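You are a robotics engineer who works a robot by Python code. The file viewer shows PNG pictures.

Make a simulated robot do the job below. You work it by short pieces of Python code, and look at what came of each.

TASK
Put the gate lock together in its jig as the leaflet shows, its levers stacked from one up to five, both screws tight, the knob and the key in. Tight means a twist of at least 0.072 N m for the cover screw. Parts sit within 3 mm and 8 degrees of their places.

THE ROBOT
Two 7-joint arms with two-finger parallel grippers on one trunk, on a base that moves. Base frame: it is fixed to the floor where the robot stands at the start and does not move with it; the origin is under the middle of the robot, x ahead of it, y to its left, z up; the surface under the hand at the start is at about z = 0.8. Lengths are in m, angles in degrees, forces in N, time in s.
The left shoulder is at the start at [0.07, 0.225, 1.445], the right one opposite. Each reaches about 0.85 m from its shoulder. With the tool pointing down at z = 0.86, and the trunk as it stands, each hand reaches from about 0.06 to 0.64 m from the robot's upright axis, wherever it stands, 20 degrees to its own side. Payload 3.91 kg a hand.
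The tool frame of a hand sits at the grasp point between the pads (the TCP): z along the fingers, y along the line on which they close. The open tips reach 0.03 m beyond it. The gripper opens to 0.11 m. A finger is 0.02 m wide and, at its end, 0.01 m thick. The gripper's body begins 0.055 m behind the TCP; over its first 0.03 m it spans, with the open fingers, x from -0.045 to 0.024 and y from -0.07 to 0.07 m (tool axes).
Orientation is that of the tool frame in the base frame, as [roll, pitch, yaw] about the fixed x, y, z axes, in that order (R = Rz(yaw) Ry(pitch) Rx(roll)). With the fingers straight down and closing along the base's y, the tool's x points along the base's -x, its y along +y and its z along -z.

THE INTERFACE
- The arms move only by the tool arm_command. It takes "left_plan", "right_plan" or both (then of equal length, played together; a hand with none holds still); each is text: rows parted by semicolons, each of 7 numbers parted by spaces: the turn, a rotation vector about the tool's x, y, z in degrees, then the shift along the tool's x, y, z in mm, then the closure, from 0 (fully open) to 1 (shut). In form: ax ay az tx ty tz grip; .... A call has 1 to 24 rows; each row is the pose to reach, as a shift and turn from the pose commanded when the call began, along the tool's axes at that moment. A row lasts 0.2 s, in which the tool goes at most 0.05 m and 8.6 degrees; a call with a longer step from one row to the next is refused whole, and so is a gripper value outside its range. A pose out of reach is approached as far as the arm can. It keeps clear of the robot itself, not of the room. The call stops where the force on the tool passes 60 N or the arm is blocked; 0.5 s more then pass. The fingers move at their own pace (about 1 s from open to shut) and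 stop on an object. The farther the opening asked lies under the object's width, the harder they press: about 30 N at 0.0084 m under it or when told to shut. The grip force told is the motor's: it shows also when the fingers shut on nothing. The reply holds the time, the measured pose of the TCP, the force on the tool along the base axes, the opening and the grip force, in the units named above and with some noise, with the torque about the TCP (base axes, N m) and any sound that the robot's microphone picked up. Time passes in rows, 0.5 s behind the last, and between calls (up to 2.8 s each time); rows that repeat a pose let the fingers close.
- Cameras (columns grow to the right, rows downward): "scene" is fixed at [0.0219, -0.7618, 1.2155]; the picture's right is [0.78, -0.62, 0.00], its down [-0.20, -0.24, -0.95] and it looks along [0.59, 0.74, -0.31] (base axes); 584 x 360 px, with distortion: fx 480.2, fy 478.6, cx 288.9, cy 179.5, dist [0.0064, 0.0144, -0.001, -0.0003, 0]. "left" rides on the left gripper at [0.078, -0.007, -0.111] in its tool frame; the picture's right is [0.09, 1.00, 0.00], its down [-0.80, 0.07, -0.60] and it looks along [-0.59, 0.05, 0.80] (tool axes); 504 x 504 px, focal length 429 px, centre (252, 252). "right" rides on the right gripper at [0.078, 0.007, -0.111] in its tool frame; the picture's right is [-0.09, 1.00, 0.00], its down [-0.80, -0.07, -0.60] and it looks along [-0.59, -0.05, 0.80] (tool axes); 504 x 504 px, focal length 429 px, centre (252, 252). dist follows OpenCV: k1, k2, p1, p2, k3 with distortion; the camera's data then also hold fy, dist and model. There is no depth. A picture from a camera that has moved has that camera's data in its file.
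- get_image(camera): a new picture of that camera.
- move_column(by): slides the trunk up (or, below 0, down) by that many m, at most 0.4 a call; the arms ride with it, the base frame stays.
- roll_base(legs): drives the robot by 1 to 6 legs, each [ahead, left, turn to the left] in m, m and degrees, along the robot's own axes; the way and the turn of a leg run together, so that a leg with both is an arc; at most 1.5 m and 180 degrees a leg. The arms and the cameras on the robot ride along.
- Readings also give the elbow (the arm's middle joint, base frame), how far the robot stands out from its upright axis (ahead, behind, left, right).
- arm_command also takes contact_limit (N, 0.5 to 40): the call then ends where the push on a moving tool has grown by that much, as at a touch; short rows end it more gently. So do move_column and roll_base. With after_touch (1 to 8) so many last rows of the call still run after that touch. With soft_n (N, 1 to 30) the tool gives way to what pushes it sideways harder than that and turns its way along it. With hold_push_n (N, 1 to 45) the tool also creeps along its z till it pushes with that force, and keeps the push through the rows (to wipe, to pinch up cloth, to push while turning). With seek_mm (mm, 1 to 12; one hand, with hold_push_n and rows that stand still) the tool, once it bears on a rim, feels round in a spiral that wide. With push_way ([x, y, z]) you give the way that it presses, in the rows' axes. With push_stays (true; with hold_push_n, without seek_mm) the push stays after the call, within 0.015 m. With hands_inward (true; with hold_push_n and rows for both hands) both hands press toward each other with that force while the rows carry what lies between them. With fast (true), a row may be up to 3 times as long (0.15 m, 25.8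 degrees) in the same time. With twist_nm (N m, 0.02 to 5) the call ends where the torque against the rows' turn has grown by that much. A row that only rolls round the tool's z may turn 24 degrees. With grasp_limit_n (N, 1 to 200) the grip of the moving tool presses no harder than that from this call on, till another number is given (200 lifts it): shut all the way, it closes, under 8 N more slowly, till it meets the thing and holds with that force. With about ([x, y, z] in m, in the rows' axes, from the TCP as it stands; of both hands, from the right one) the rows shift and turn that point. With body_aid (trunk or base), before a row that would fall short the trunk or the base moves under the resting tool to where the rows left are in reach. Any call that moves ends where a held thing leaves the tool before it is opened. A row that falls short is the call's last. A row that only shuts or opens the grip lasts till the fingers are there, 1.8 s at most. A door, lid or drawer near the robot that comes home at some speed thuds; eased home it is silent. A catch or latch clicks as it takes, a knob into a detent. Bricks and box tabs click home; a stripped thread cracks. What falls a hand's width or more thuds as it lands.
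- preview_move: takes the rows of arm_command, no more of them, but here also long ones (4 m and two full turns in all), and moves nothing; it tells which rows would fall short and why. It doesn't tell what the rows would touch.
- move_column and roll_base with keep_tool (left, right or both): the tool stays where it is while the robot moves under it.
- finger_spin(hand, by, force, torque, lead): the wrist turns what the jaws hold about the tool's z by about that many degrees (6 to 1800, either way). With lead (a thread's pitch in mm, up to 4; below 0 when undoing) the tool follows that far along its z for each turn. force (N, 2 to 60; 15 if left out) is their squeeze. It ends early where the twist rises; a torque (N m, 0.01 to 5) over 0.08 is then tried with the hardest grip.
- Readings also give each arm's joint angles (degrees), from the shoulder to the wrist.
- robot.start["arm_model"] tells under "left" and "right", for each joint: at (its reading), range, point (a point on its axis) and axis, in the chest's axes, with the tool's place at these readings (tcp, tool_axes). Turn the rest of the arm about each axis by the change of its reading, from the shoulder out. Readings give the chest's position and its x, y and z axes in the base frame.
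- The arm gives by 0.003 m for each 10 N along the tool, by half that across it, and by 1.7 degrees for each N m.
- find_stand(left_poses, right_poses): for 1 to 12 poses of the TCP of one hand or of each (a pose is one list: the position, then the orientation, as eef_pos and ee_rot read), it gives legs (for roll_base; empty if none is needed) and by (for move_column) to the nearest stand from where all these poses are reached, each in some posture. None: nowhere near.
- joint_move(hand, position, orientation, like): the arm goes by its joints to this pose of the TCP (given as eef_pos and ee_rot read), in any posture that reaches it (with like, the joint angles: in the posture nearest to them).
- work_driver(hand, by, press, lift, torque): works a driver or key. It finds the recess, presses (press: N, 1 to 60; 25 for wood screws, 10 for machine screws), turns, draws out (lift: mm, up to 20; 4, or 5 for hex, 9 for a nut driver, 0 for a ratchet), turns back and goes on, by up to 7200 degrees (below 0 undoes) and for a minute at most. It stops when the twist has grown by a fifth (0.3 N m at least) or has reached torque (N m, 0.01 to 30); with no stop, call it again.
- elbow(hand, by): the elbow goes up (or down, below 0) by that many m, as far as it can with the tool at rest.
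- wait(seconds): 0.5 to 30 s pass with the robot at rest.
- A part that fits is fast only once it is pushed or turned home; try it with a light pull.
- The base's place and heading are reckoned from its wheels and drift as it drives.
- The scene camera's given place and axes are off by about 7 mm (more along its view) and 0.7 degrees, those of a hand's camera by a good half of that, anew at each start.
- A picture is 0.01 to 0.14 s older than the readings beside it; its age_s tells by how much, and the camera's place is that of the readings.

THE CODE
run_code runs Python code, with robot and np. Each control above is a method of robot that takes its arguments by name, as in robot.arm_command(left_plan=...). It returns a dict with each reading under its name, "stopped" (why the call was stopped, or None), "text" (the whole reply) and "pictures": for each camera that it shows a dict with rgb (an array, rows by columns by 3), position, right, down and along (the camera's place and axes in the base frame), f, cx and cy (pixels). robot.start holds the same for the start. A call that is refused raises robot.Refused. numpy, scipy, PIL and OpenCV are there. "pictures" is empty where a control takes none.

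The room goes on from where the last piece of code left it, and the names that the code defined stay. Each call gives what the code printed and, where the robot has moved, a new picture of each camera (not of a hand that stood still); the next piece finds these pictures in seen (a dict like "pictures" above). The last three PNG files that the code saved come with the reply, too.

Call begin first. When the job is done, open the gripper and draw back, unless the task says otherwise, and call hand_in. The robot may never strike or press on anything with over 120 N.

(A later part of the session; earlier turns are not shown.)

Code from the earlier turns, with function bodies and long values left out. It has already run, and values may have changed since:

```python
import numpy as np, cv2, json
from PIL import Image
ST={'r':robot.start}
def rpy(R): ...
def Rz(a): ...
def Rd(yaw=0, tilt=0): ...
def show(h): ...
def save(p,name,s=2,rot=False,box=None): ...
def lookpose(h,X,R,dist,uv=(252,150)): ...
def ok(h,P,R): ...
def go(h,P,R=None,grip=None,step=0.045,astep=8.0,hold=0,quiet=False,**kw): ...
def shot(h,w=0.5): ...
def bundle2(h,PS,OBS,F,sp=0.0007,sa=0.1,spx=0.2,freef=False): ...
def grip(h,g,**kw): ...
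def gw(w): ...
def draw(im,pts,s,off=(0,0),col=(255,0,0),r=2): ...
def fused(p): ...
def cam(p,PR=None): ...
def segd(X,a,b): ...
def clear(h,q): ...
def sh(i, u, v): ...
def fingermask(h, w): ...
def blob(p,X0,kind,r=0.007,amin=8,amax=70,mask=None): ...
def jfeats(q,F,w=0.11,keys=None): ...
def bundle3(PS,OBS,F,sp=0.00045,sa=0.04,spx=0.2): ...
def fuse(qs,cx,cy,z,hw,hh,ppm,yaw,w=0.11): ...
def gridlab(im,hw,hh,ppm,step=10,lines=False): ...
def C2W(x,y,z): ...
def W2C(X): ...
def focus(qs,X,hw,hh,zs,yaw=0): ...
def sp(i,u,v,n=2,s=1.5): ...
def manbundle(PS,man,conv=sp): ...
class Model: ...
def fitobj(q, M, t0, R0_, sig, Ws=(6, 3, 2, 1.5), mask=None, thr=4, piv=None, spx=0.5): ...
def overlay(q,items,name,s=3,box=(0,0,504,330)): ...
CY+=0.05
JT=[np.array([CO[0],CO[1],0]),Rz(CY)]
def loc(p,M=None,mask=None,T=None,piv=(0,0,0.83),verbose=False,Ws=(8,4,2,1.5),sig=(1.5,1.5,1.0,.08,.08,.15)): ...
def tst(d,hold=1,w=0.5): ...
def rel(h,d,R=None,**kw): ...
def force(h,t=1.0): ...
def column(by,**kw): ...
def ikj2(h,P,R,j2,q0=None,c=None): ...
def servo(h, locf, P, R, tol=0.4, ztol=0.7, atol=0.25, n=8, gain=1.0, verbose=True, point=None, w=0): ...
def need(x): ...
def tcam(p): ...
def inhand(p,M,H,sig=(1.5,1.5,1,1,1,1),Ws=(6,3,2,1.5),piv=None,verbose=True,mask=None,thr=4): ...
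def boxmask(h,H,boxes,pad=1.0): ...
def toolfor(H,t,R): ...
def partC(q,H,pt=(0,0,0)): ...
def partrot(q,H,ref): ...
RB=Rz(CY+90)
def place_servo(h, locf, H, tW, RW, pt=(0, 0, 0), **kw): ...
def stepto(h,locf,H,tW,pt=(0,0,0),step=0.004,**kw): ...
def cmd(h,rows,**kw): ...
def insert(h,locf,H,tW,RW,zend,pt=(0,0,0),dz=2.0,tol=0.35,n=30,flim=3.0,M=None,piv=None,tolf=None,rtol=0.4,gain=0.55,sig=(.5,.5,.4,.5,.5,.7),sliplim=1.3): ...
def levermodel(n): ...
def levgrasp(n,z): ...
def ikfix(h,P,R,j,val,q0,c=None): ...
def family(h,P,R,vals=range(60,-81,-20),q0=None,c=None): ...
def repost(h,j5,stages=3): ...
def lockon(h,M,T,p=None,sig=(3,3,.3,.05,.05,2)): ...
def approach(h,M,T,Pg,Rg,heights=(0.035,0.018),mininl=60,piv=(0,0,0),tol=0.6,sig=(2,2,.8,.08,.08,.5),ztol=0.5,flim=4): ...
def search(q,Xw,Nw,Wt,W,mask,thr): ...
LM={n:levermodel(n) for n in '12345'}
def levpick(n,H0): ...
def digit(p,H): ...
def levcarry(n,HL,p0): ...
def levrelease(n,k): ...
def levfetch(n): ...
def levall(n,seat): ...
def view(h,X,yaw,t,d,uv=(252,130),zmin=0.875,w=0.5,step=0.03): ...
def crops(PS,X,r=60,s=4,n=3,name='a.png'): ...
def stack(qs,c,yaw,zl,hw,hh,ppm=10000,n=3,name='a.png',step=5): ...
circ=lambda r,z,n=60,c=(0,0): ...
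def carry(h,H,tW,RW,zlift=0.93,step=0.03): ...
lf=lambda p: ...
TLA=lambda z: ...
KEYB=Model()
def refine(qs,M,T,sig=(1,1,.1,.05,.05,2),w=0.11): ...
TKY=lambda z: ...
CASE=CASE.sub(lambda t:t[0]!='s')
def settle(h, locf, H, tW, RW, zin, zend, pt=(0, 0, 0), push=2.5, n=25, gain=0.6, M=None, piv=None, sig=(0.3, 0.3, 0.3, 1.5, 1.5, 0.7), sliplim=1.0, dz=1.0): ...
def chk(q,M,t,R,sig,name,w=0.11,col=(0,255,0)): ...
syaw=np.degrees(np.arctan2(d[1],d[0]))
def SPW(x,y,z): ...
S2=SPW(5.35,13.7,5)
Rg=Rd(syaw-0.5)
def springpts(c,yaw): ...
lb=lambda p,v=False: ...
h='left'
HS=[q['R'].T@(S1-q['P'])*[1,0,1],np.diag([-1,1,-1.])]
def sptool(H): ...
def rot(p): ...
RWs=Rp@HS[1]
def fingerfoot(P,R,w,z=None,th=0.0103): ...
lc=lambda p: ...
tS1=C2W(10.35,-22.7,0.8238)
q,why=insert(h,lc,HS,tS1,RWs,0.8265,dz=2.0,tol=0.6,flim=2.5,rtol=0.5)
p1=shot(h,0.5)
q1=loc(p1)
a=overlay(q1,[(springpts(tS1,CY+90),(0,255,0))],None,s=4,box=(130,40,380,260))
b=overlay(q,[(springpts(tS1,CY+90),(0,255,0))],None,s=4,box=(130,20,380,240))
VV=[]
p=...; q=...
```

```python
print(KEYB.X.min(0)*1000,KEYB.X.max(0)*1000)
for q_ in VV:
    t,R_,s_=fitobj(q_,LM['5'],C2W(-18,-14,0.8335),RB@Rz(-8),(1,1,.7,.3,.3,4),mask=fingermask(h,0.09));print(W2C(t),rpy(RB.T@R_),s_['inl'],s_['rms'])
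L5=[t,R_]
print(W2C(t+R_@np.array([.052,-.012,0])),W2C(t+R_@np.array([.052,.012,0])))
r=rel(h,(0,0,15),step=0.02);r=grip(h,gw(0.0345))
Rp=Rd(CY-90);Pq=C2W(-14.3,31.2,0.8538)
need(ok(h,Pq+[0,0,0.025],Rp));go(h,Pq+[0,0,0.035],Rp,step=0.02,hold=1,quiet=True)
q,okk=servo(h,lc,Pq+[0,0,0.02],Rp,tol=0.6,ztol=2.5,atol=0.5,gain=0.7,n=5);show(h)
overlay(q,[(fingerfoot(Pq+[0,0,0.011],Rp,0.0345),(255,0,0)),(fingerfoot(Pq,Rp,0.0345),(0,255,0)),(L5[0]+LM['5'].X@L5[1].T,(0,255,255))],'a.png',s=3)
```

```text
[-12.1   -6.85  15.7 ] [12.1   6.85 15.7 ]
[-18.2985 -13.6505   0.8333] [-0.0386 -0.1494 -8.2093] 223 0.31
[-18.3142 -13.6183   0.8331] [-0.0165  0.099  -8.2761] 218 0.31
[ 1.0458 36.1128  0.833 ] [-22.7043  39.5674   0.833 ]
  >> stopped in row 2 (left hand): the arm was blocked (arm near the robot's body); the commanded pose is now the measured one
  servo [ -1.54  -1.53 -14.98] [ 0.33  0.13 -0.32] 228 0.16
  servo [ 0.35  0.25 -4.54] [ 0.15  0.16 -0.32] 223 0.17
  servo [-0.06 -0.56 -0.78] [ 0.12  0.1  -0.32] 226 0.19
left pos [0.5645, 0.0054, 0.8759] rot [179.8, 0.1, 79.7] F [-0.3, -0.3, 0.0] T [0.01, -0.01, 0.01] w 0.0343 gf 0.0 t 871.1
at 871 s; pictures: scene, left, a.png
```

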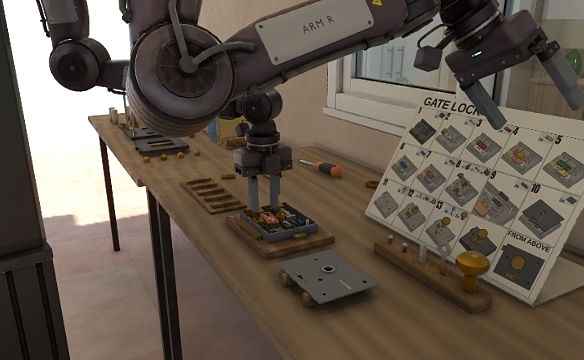

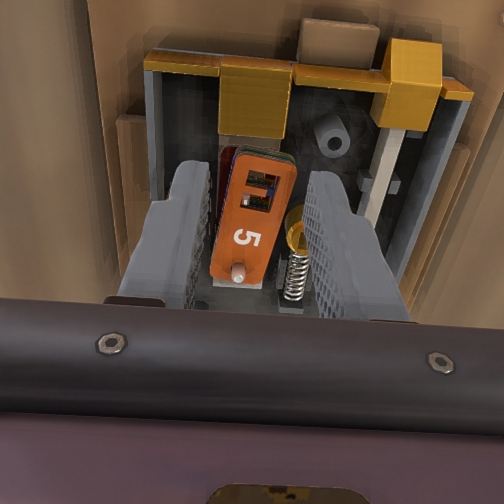

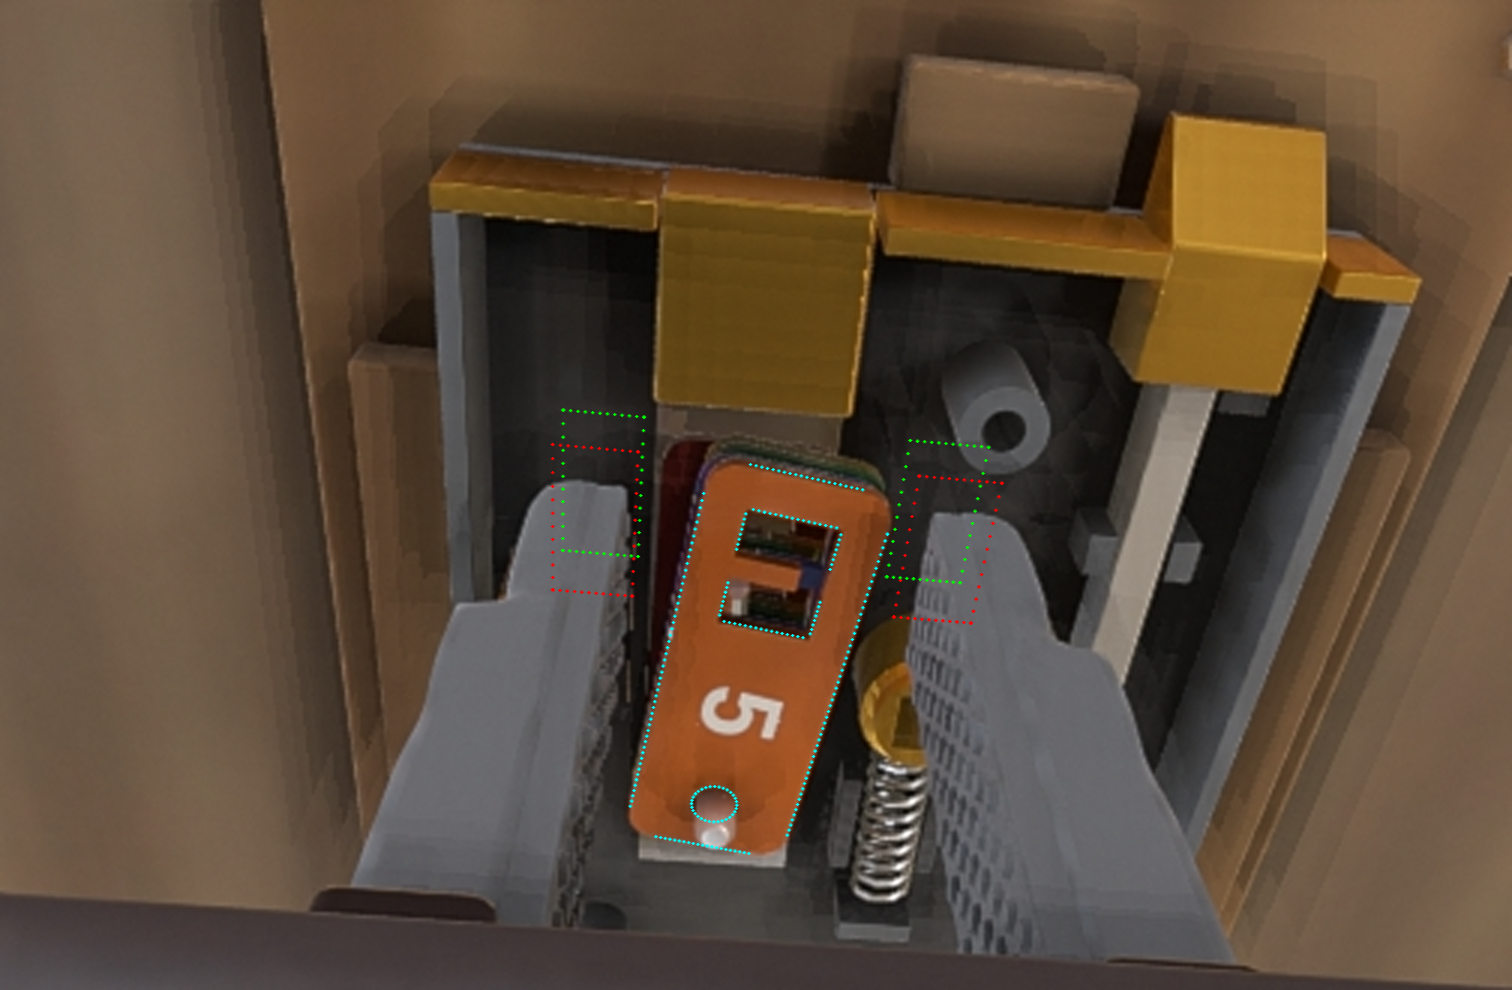

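```python
print(ST['all']['left_joint angles'])
HI=[np.zeros(3),np.eye(3)]
q,why=insert(h,lc,HI,Pq,Rp,0.8540,dz=2.5,tol=0.7,flim=2.5,rtol=0.6)
print(why,partC(q,HI));show(h)
save(q,'a.png',s=3,box=(0,0,504,330))
```

```text
[3.0, 3.2, -36.1, 80.1, -24.4, -79.5, -40.0]
  z 0.8746 e [ 0.04 -0.56] rv [ 0.12  0.1  -0.33] F [ 0.3  0.3 -0.2] slip [0. 0. 0.]
  z 0.8733 e [-0.01 -0.26] rv [ 0.11  0.17 -0.33] F [0.2 0.1 0.2] slip [0. 0. 0.]
  z 0.8703 e [-0.86  0.95] rv [ 0.03  0.17 -0.32] F [ 0.1  0.1 -0.2] slip [0. 0. 0.]
  z 0.8706 e [-0.38  0.06] rv [ 0.17  0.16 -0.32] F [-0.3 -0.2  0.1] slip [0. 0. 0.]
  z 0.8681 e [0.82 0.13] rv [ 0.11  0.17 -0.31] F [ 0.2  0.  -0.3] slip [0. 0. 0.]
  z 0.8677 e [ 0.62 -0.48] rv [ 0.09  0.16 -0.31] F [0.  0.1 0. ] slip [0. 0. 0.]
  z 0.8679 e [ 0.18 -0.41] rv [ 0.09  0.2  -0.34] F [ 0.1 -0.1  0.3] slip [0. 0. 0.]
  z 0.8650 e [0.51 0.54] rv [ 0.1   0.1  -0.32] F [-0.1  0.2 -0.2] slip [0. 0. 0.]
  z 0.8651 e [-0.72  0.06] rv [ 0.07  0.08 -0.3 ] F [-0.1 -0.1 -0. ] slip [0. 0. 0.]
  z 0.8654 e [-0.41  0.98] rv [ 0.15  0.14 -0.32] F [-0.1 -0.3 -0.1] slip [0. 0. 0.]
  z 0.8644 e [0.43 0.31] rv [ 0.1   0.12 -0.31] F [ 0.3 -0.  -0.3] slip [0. 0. 0.]
  z 0.8624 e [ 0.04 -0.98] rv [ 0.12  0.15 -0.3 ] F [-0.5 -0.  -0.1] slip [0. 0. 0.]
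  z 0.8626 e [-0.44  0.3 ] rv [ 0.15  0.17 -0.34] F [ 0.2 -0.2  0. ] slip [0. 0. 0.]
  z 0.8606 e [0.95 0.1 ] rv [ 0.14  0.13 -0.33] F [ 0.  -0.1 -0. ] slip [0. 0. 0.]
  z 0.8606 e [0.03 0.37] rv [ 0.14  0.14 -0.32] F [ 0.1 -0.2 -0.4] slip [0. 0. 0.]
  z 0.8575 e [-0.47 -0.78] rv [ 0.13  0.16 -0.33] F [ 0.3 -0.1  0.3] slip [0. 0. 0.]
  z 0.8578 e [ 0.56 -0.5 ] rv [ 0.12  0.15 -0.32] F [-0.2  0.4  0. ] slip [0. 0. 0.]
  z 0.8579 e [1.19 0.35] rv [ 0.1   0.15 -0.33] F [-0.1  0.1  0.1] slip [0. 0. 0.]
  z 0.8574 e [0.69 0.46] rv [ 0.11  0.16 -0.32] F [ 0.4 -0.1  0.3] slip [0. 0. 0.]
  z 0.8575 e [-0.14 -0.26] rv [ 0.13  0.13 -0.32] F [-0.2 -0.1 -0.2] slip [0. 0. 0.]
  z 0.8549 e [-0.19 -0.46] rv [ 0.12  0.14 -0.33] F [ 0.4 -0.1 -0. ] slip [0. 0. 0.]
  z 0.8541 e [-1.13 -0.02] rv [ 0.14  0.07 -0.32] F [-0.2 -0.2  0.3] slip [0. 0. 0.]
end [-13.1671  31.224    0.8541]
left pos [0.5661, 0.0035, 0.8543] rot [179.8, 0.1, 79.7] F [0.4, -0.7, -0.2] T [0.0, -0.01, 0.02] w 0.0343 gf 0.1 t 895.7
at 896 s; pictures: scene, left, a.png
```

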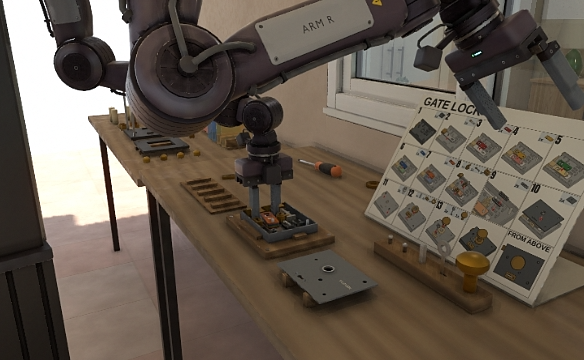

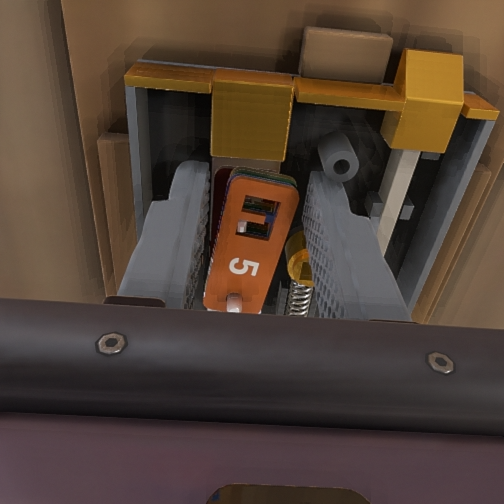

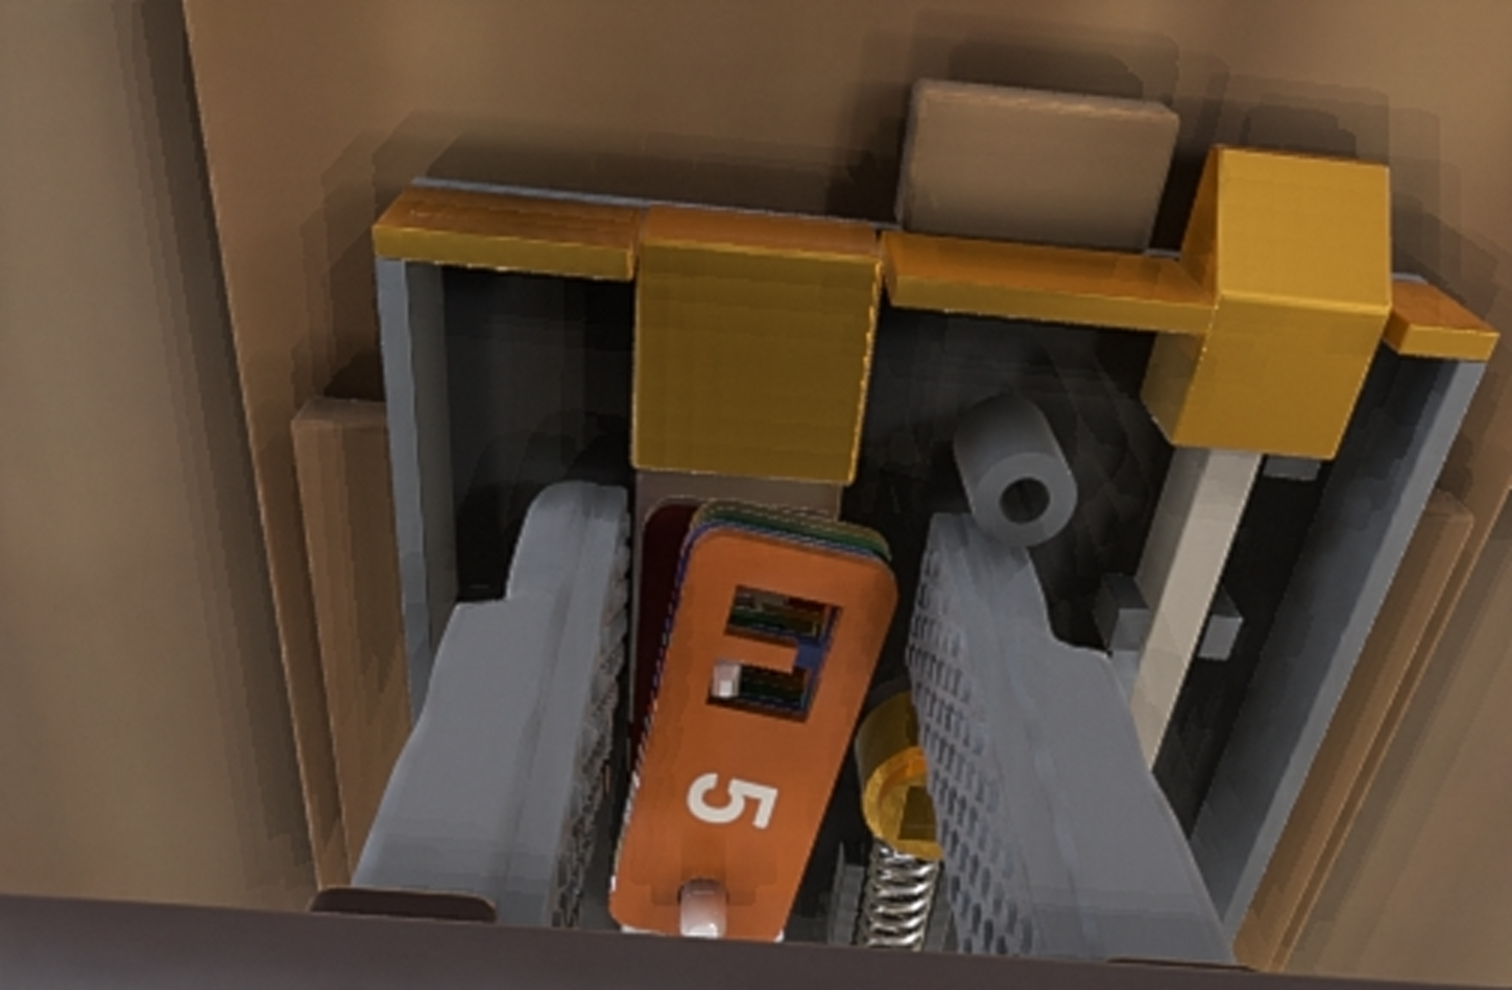

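```python
Pq2=C2W(-18.0,31.3,0.8540)
r=stepto(h,lc,HI,C2W(-17.0,31.3,0.8541),step=0.001,contact_limit=3)
q,okk=servo(h,lc,Pq2,Rp,tol=0.5,ztol=0.9,atol=0.6,gain=0.6,n=7);print(partC(q,HI));show(h)
need(abs(partC(q,HI)[0]+18)<0.7)
rows=[[0,0,0,0,0,0,gw(w)] for w in(0.031,0.031,0.028,0.028,0.028,0.0247,0.0247,0.0247)]
r=cmd(h,rows);show(h)
p=shot(h,0.5);q=loc(p);print(partC(q,HI))
t,R_,s_=fitobj(q,LM['5'],C2W(-18,-14,0.8333),RB,(1,1,.5,.3,.3,3),mask=fingermask(h,0.0247));print(W2C(t),rpy(RB.T@R_),s_['inl'],s_['rms'])
save(q,'a.png',s=3,box=(0,0,504,330))
```

```text
servo [-1.03 -0.12 -0.58] [ 0.1   0.15 -0.32] 199 0.2
  servo [-1.05 -0.19 -0.49] [ 0.1   0.13 -0.33] 198 0.2
  servo [ 0.3   0.06 -0.75] [ 0.16  0.16 -0.34] 208 0.18
[-18.2867  31.1915   0.8547]
left pos [0.5615, 0.0037, 0.8552] rot [179.8, 0.1, 79.7] F [0.3, -0.5, -0.5] T [0.01, -0.01, -0.03] w 0.0343 gf 0.2 t 898.5
left pos [0.5617, 0.004, 0.8553] rot [-179.9, 0.0, 79.9] F [0.7, -0.1, 0.2] T [-0.01, 0.03, 0.03] w 0.025 gf 0.0 t 900.3
[-18.2158  31.5672   0.8547]
[-17.8026 -14.3715   0.8328] [-0.0058 -0.1504  0.1065] 123 0.25
at 901 s; pictures: scene, left, a.png
```

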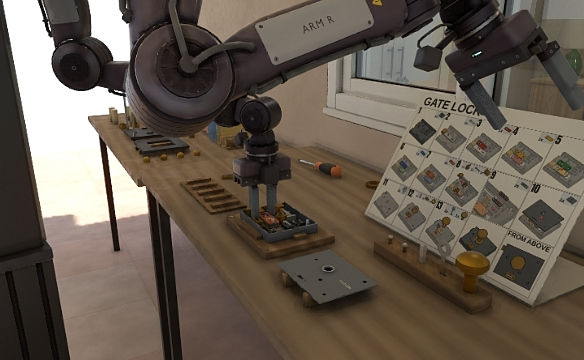

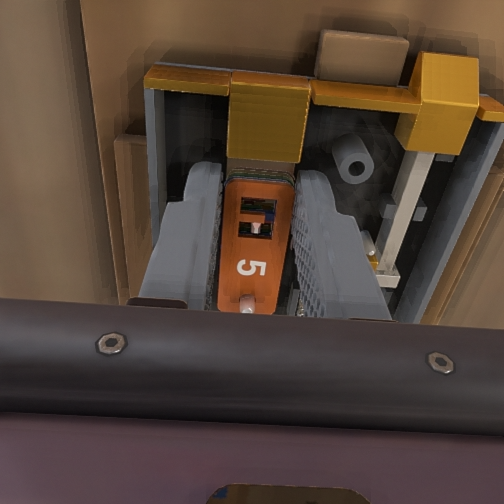

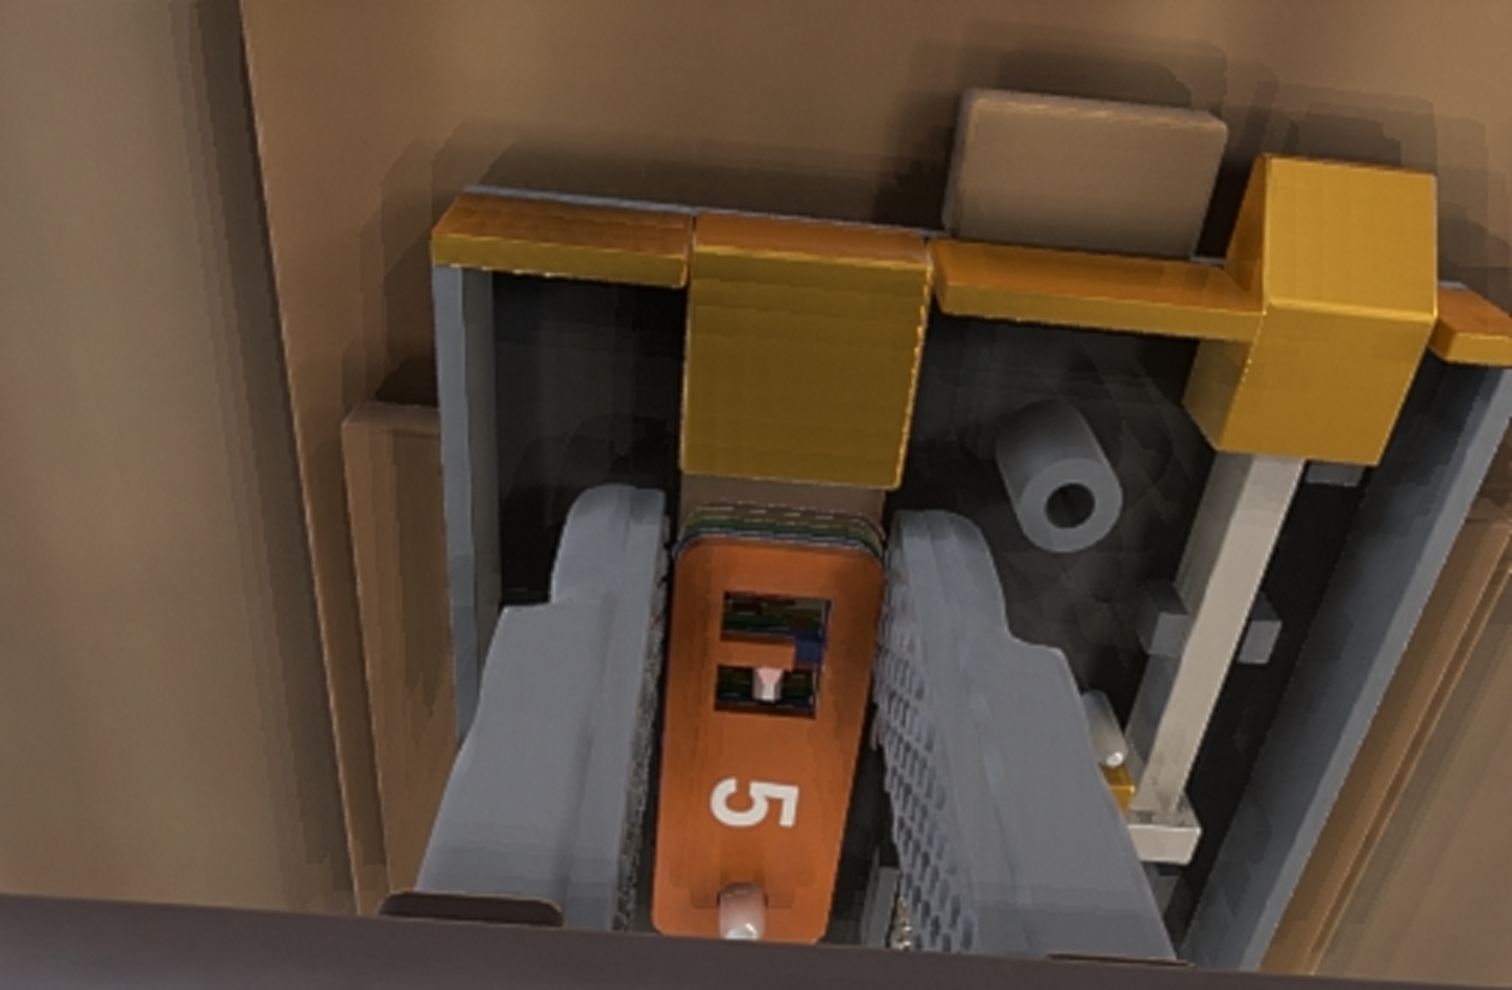

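```python
r=grip(h,gw(0.031));show(h)
r=rel(h,(0,0,16),step=0.003,hold=1,contact_limit=3);need(not r['stopped']);r=rel(h,(0,0,25),step=0.01,hold=1)
p=shot(h,0.5);q=loc(p,verbose=True)
t,R_,s_=fitobj(q,LM['5'],C2W(-18,-14,0.8333),RB,(1,1,.5,.3,.3,3),mask=fingermask(h,0.031));print(W2C(t),rpy(RB.T@R_),s_['inl'],s_['rms'])
save(q,'a.png',s=3,box=(0,0,504,330))
rel(h,(0,0,65),step=0.02)
P=S2+[0,0,0.15];need(ok(h,P,Rg));r=go(h,P,Rg,grip=gw(0.016),step=0.03,hold=1);print(ST['all']['left_joint angles'])
```

```text
left pos [0.5615, 0.0041, 0.8547] rot [180.0, 0.1, 79.8] F [0.3, 0.6, 0.2] T [0.0, -0.03, 0.03] w 0.0312 gf 0.1 t 901.7
loc 279 261 0.19 [-0.01 -0.24 -0.22  0.02 -0.01 -0.18] [0.06 0.05 0.13 0.07 0.07 0.04]
[-18.0113 -14.0135   0.8334] [-0.0608 -0.2923  0.1343] 219 0.3
left pos [0.801, 0.3144, 0.9625] rot [-179.9, -0.2, 169.3] F [0.8, 0.1, 0.1] T [0.01, 0.0, -0.01] w 0.0162 gf 0.1 t 909.7
[33.5, 5.3, 8.1, 51.1, -0.5, -85.1, -19.9]
at 910 s; pictures: scene, left, a.png
```

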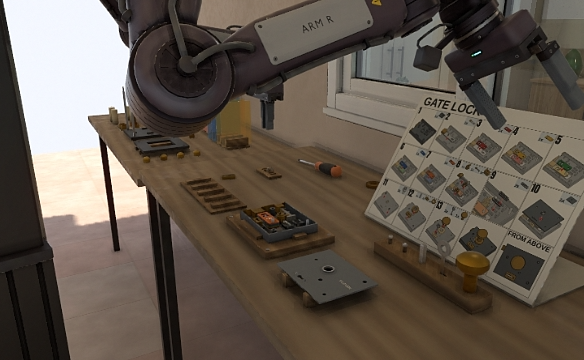

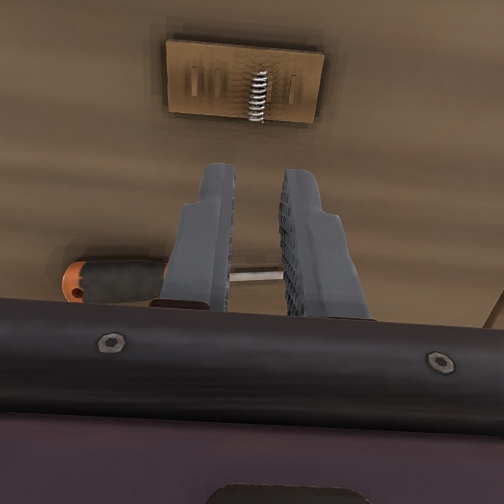

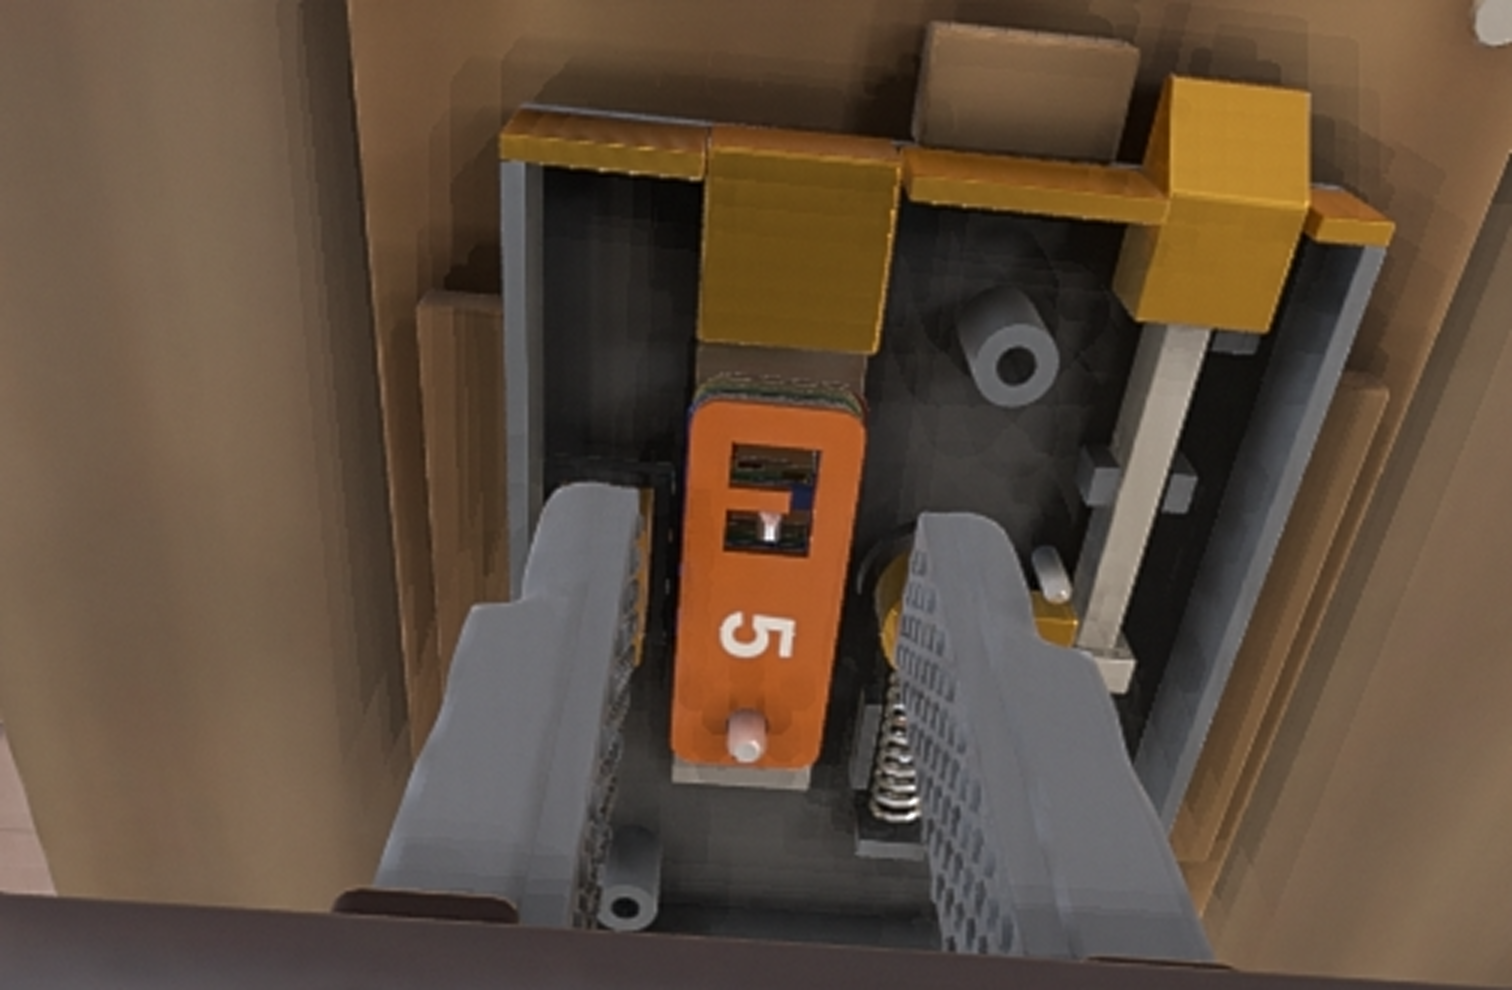

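```python
column(-0.075)
q=lb(shot(h,0.5),True);print(q['P'])
r=rel(h,(np.r_[S2[:2],0.868]-q['P'])*1000,step=0.008,hold=2)
q=lb(shot(h,0),True);print(q['R'].T@(S2-q['P'])*1000)
rail=np.concatenate([np.array([SPW(x,y,3.6) for x in np.linspace(-9,9,19)]) for y in(19,22)])
overlay(q,[(springpts(S2,syaw),(0,255,0)),(rail,(255,0,0))],'a.png',s=5,box=(150,50,400,250))
```

```text
None [0.1991, -0.0011, 1.3672] [-0.863, 0.077]
loc 216 211 0.14 [-0.36 -0.81 -0.42 -0.   -0.01 -0.04] [0.06 0.04 0.15 0.08 0.08 0.09]
[0.8012 0.3145 0.8876]
loc 212 206 0.15 [-0.26 -0.5   0.04 -0.   -0.01 -0.14] [0.05 0.04 0.13 0.08 0.08 0.08]
[-0.0709  0.7844 57.014 ]
at 914 s; pictures: scene, right, left, a.png
```

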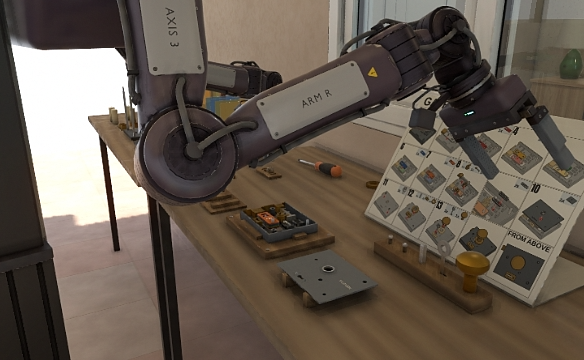

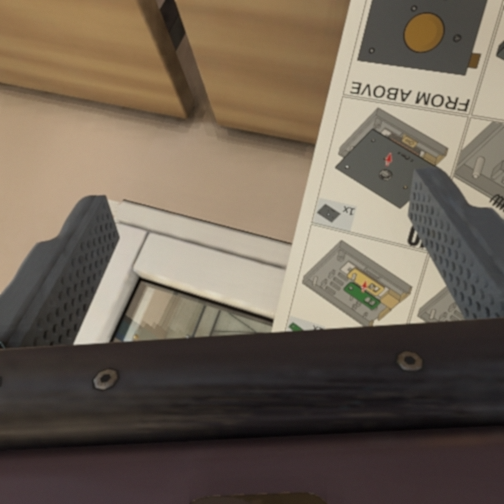

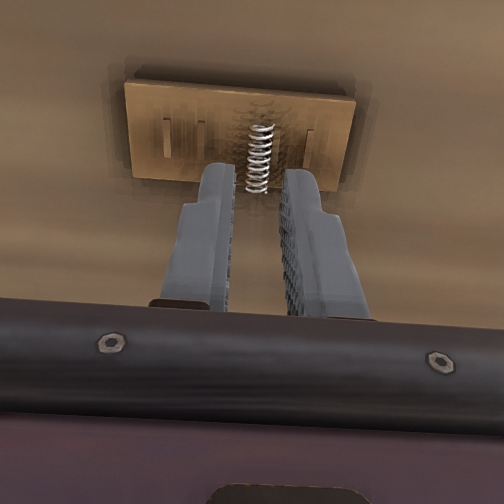

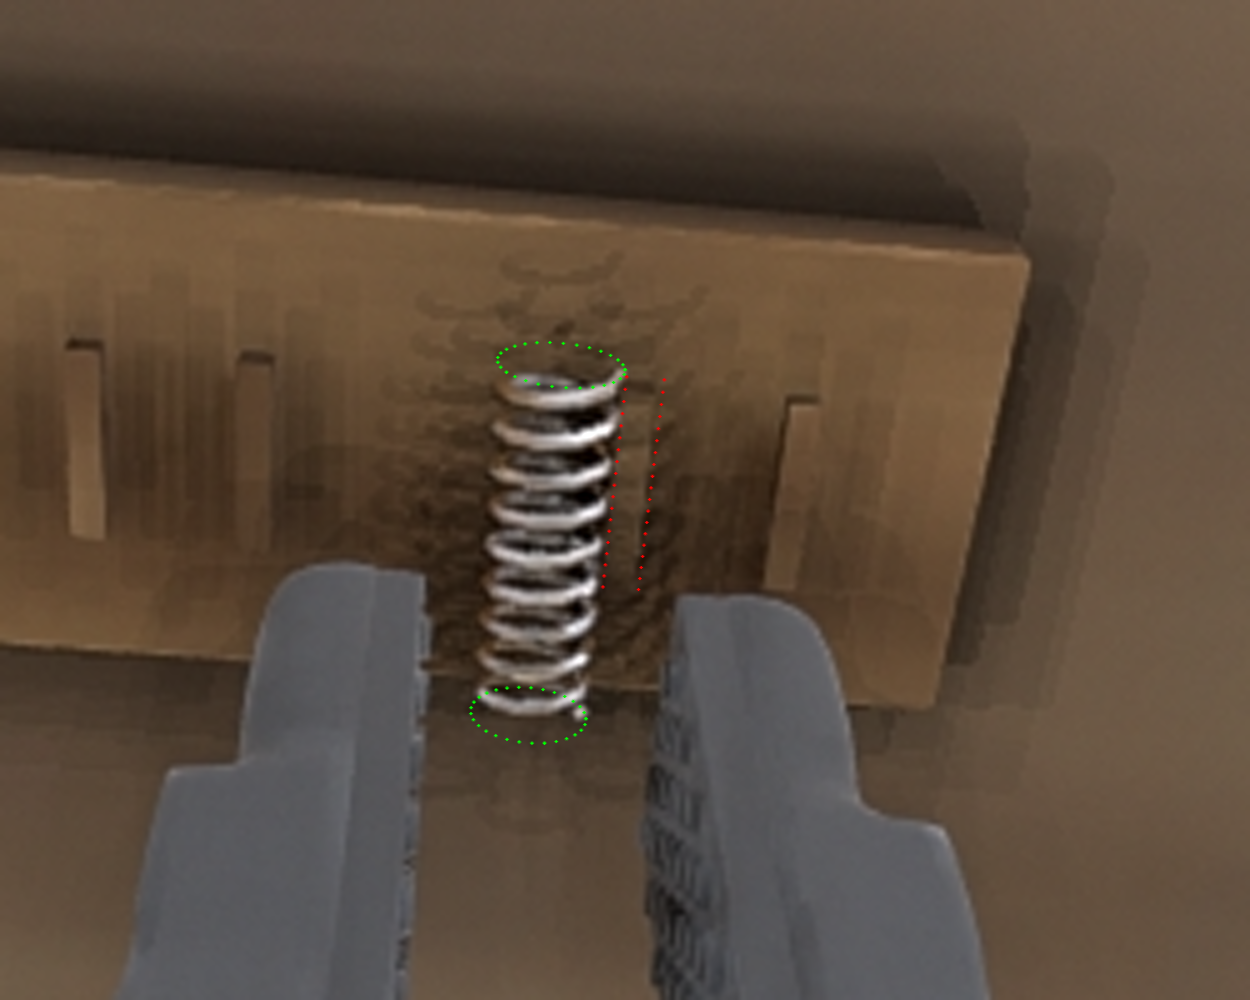

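```python
r=grip(h,gw(0.0131));show(h)
Pg2=np.r_[S2[:2],0.8410]
r=stepto(h,lb,HI,Pg2+[0,0,0.014],step=0.005,contact_limit=2.5)
q,why=insert(h,lb,HI,Pg2,Rg,0.8410,dz=2.0,tol=0.7,flim=1.6,rtol=0.6)
print(why,q['P'],q['R'].T@(S2-q['P'])*1000)
overlay(q,[(springpts(S2,syaw),(0,255,0)),(rail,(255,0,0))],'a.png',s=5,box=(150,70,400,270))
```

```text
left pos [0.803, 0.3155, 0.8684] rot [-179.6, 0.2, 169.2] F [0.0, 0.5, -0.6] T [-0.03, 0.02, 0.01] w 0.0131 gf 0.0 t 914.3
  z 0.8551 e [-0.17 -0.12] rv [ 0.37  0.04 -0.06] F [ 0.  -0.2 -0.1] slip [0. 0. 0.]
  z 0.8520 e [0.29 0.28] rv [ 0.44  0.08 -0.03] F [ 0.3  0.  -0. ] slip [0. 0. 0.]
  z 0.8498 e [-0.48  0.6 ] rv [ 0.42  0.08 -0.04] F [0.2 0.1 0.2] slip [0. 0. 0.]
  z 0.8494 e [-0.73 -0.23] rv [ 0.37  0.1  -0.05] F [0.2 0.1 0.1] slip [0. 0. 0.]
  z 0.8495 e [-0.77 -0.31] rv [ 0.37  0.11 -0.05] F [ 0.3  0.4 -0.1] slip [0. 0. 0.]
  z 0.8501 e [0.5  0.02] rv [ 0.46  0.12 -0.01] F [0.4 0.2 0.5] slip [0. 0. 0.]
  z 0.8487 e [-0.35  0.44] rv [ 0.41  0.16 -0.04] F [-0.   0.1 -0.1] slip [0. 0. 0.]
  z 0.8459 e [0.02 0.09] rv [ 0.41  0.11 -0.05] F [0.  0.2 0. ] slip [0. 0. 0.]
  z 0.8442 e [-0.42  1.05] rv [ 0.44  0.11 -0.05] F [-0.   0.1  0.1] slip [0. 0. 0.]
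  z 0.8440 e [0.22 0.06] rv [ 0.41  0.04 -0.04] F [0.2 0.  0.5] slip [0. 0. 0.]
  z 0.8435 e [ 0.17 -0.96] rv [ 0.46  0.09 -0.05] F [ 0.1  0.2 -0.3] slip [0. 0. 0.]
  z 0.8425 e [-0.43 -0.09] rv [ 0.39  0.1  -0.07] F [ 0.2 -0.1  0.5] slip [0. 0. 0.]
  >> stopped in row 4 (left hand): the force on the tool changed by as much as was asked; the commanded pose now lies on the row's line, as far along as the tool got
  touch at z 0.8412 [ 0.31 -0.48] [-0.6 -0.5  0.5]
touch [0.8034 0.316  0.8412] [-0.2505 -0.2378 28.9699]
at 931 s; pictures: scene, left, a.png
```

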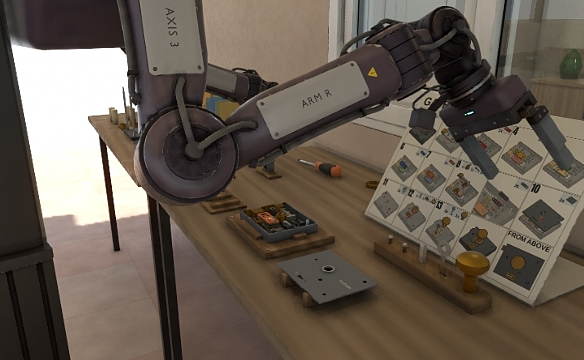

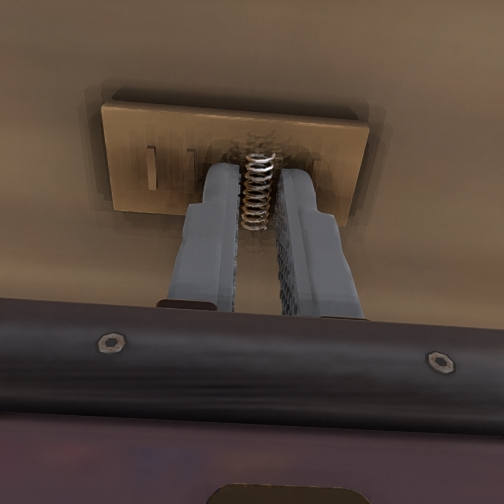

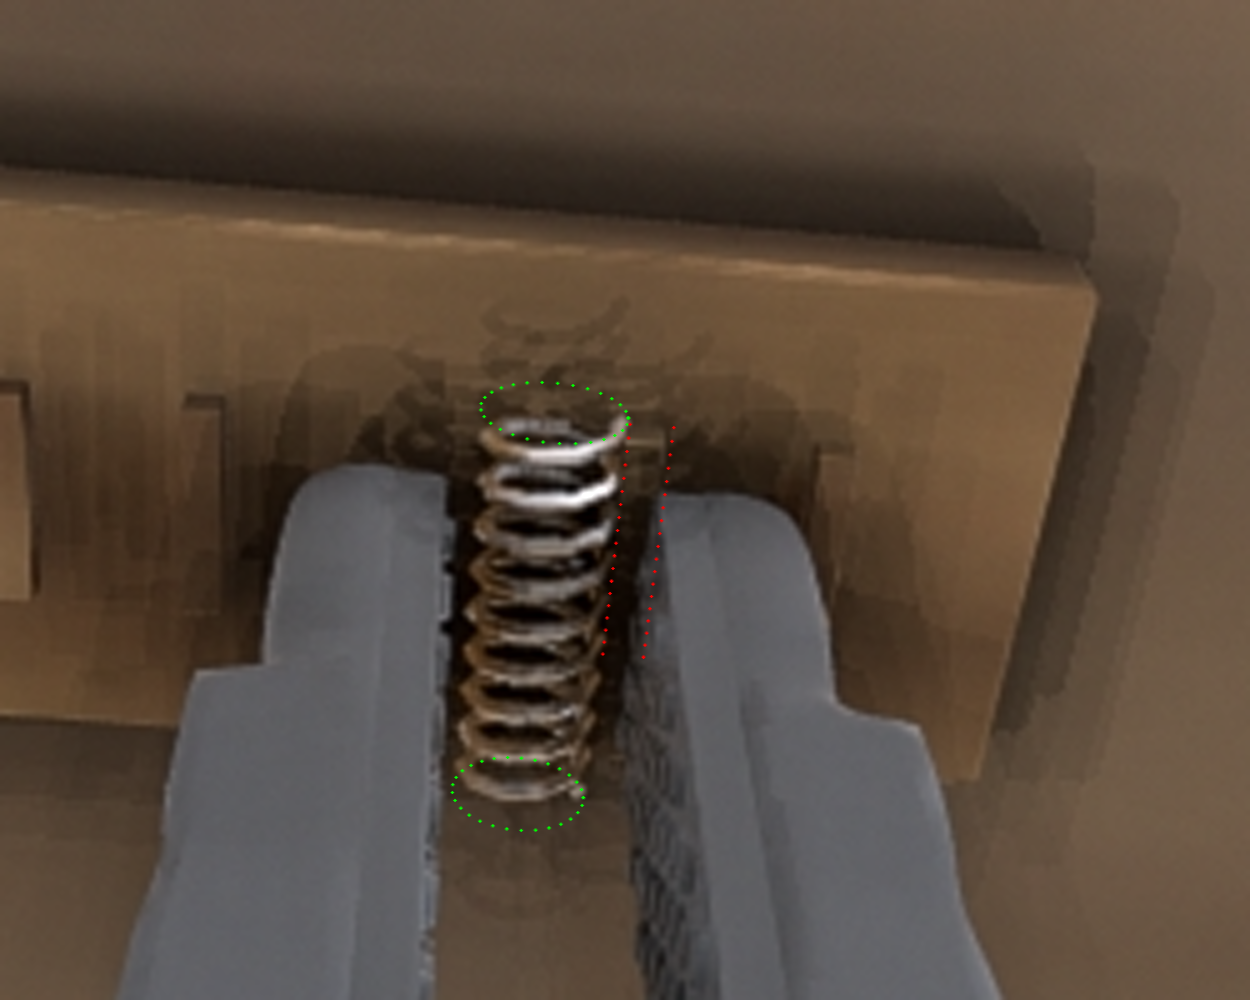

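```python
r=grip(h,1.0,grasp_limit_n=12);show(h)
pg=shot(h,0.5);q=lb(pg,True);print(np.round(q['R'].T@(S2-q['P'])*1000,2))
need(0.008<ST['all']['left_grip_width']<0.0102)
HS=[q['R'].T@(S2-q['P'])*[1,0,1],np.diag([-1,1,-1.])]
r=rel(h,(0,0,8),step=0.002,hold=2);p1=shot(h,0);show(h)
r=rel(h,(0,0,40),step=0.008,hold=2);p2=shot(h,0.5);show(h)
ims=[overlay(tcam(pp),[(sptool(HS),(0,255,0))],None,s=5,box=(200,115,330,255)) for pp in(pg,p1,p2)]
Image.fromarray(np.hstack(ims)).save('a.png')
```

```text
left pos [0.8028, 0.3145, 0.8422] rot [-179.6, 0.0, 169.3] F [1.1, -0.1, 0.1] T [-0.04, 0.0, -0.03] w 0.0088 gf 13.6 t 932.4
loc 212 198 0.15 [-0.6  -0.84  0.85 -0.01 -0.01 -0.03] [0.05 0.04 0.09 0.08 0.08 0.07]
[ 0.06  0.12 28.98]
left pos [0.803, 0.3149, 0.8502] rot [-179.6, 0.0, 169.3] F [-0.1, -0.1, 0.6] T [-0.01, 0.0, -0.04] w 0.0088 gf 13.6 t 934.4
left pos [0.8032, 0.3162, 0.8878] rot [-179.6, 0.0, 169.3] F [0.8, 0.2, 0.1] T [-0.01, 0.02, 0.01] w 0.0088 gf 13.3 t 936.6
at 937 s; pictures: scene, left, a.png
```

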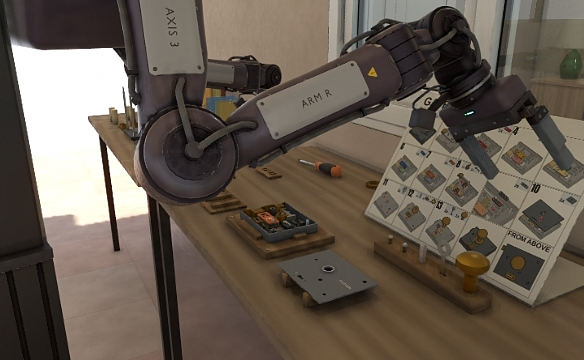

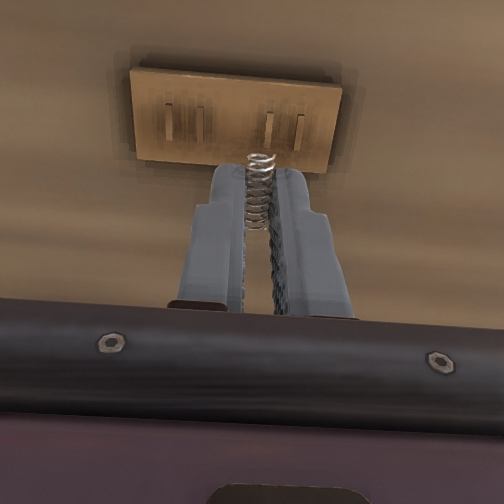

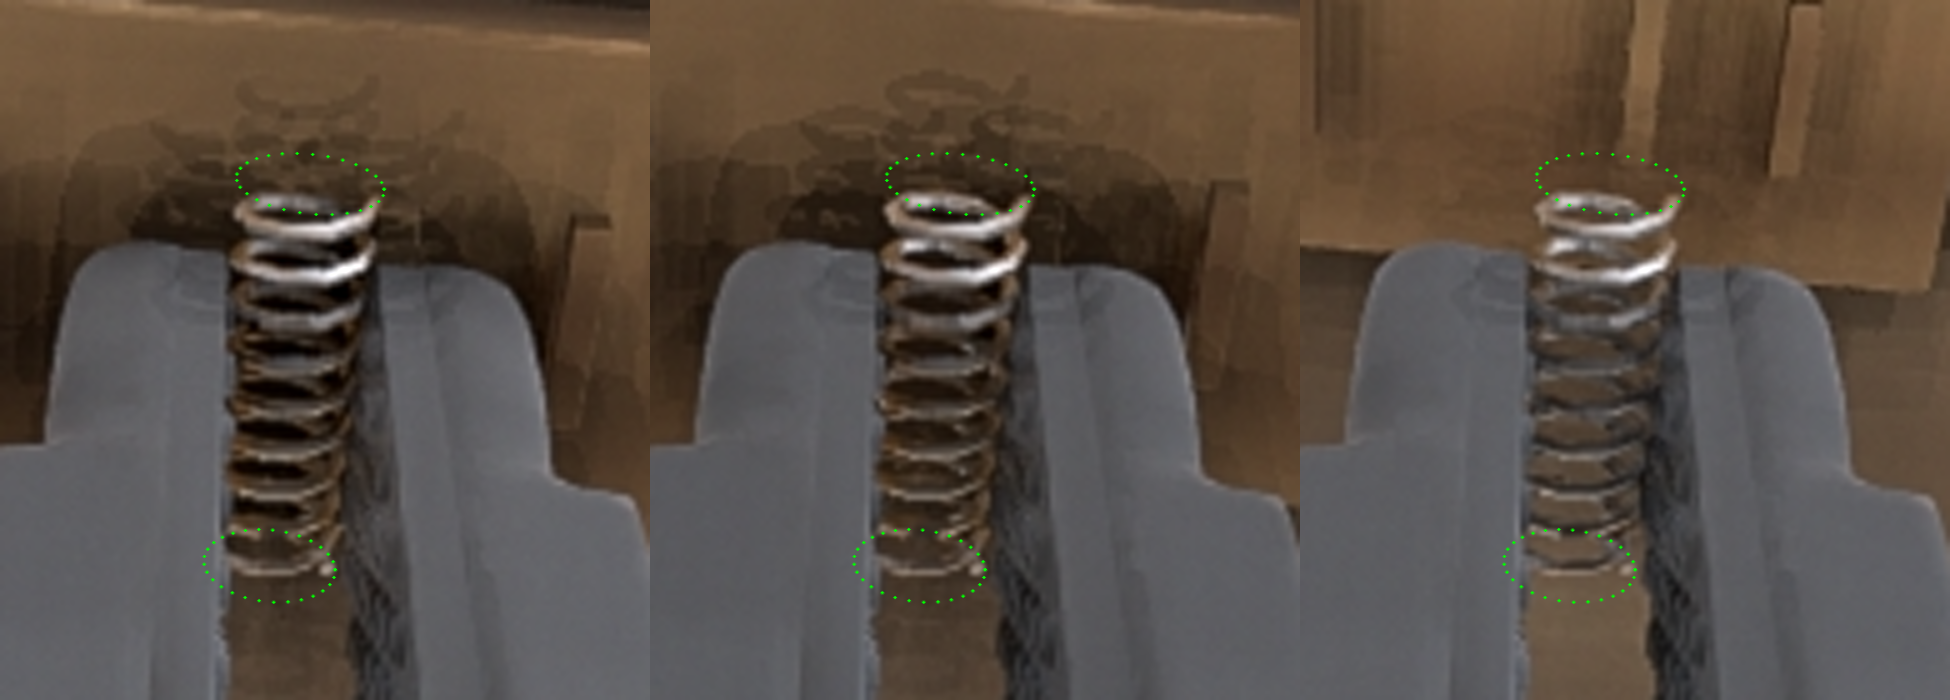

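```python
column(0.075)
Rp=Rd(CY-90);RWs=Rp@HS[1]
tS2=C2W(35.6,-20.1,0.8238)
carry(h,HS,tS2+[0,0,0.035],RWs,zlift=0.93,step=0.025)
p=shot(h,0.5);q=loc(p,verbose=True);print(partC(q,HS),partrot(q,HS,RWs))
r=stepto(h,lc,HS,tS2+[0,0,0.021],step=0.006,contact_limit=3)
q,okk=place_servo(h,lc,HS,tS2+[0,0,0.0175],RWs,tol=0.55,ztol=1.8,atol=0.45,gain=0.65,n=6)
print(partC(q,HS),partrot(q,HS,RWs));show(h)
Pt,Rt=toolfor(HS,tS2+[0,0,0.0025],RWs)
overlay(q,[(springpts(tS2,CY+90),(0,255,0)),(fingerfoot(Pt,Rt,0.009),(255,0,0)),(JT[0]+CASE.X@JT[1].T,(0,255,255))],'a.png',s=3)
```

```text
None [0.1993, -0.0012, 1.4429] [-0.937, 0.003]
[13.5, -5.3, -39.3, 66.6, -23.7, -79.1, -37.7]
loc 164 149 0.33 [-2.02 -2.43 -3.76 -0.02 -0.01 -0.03] [0.06 0.18 0.17 0.08 0.08 0.08]
[ 38.0041 -16.0245   0.8598] [-0.0214 -0.2475 -0.0595]
  servo [ 0.36 -0.71 -4.19] [0.04 0.28 0.14] 126 0.42
  servo [1.89 2.54 2.73] [ 0.05  0.24 -0.07] 139 0.19
  servo [1.1  1.66 1.74] [-0.04  0.23 -0.03] 142 0.2
  servo [ 0.76 -0.49  0.04] [ 0.03  0.27 -0.09] 143 0.18
  servo [ 0.61 -0.18 -0.07] [ 0.03  0.28 -0.1 ] 144 0.22
  servo [-0.24 -0.88 -0.12] [ 0.03  0.22 -0.07] 141 0.21
  servo [ 0.29  0.2  -0.18] [-0.01  0.25 -0.07] 142 0.24
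[ 35.3521 -20.3461   0.8415] [ 0.0079 -0.2512  0.0667]
left pos [0.6039, -0.0547, 0.8712] rot [179.7, 0.1, 79.6] F [-1.4, -0.1, 0.4] T [-0.03, 0.05, -0.02] w 0.0088 gf 13.5 t 950.0
at 950 s; pictures: scene, right, left, a.png
```

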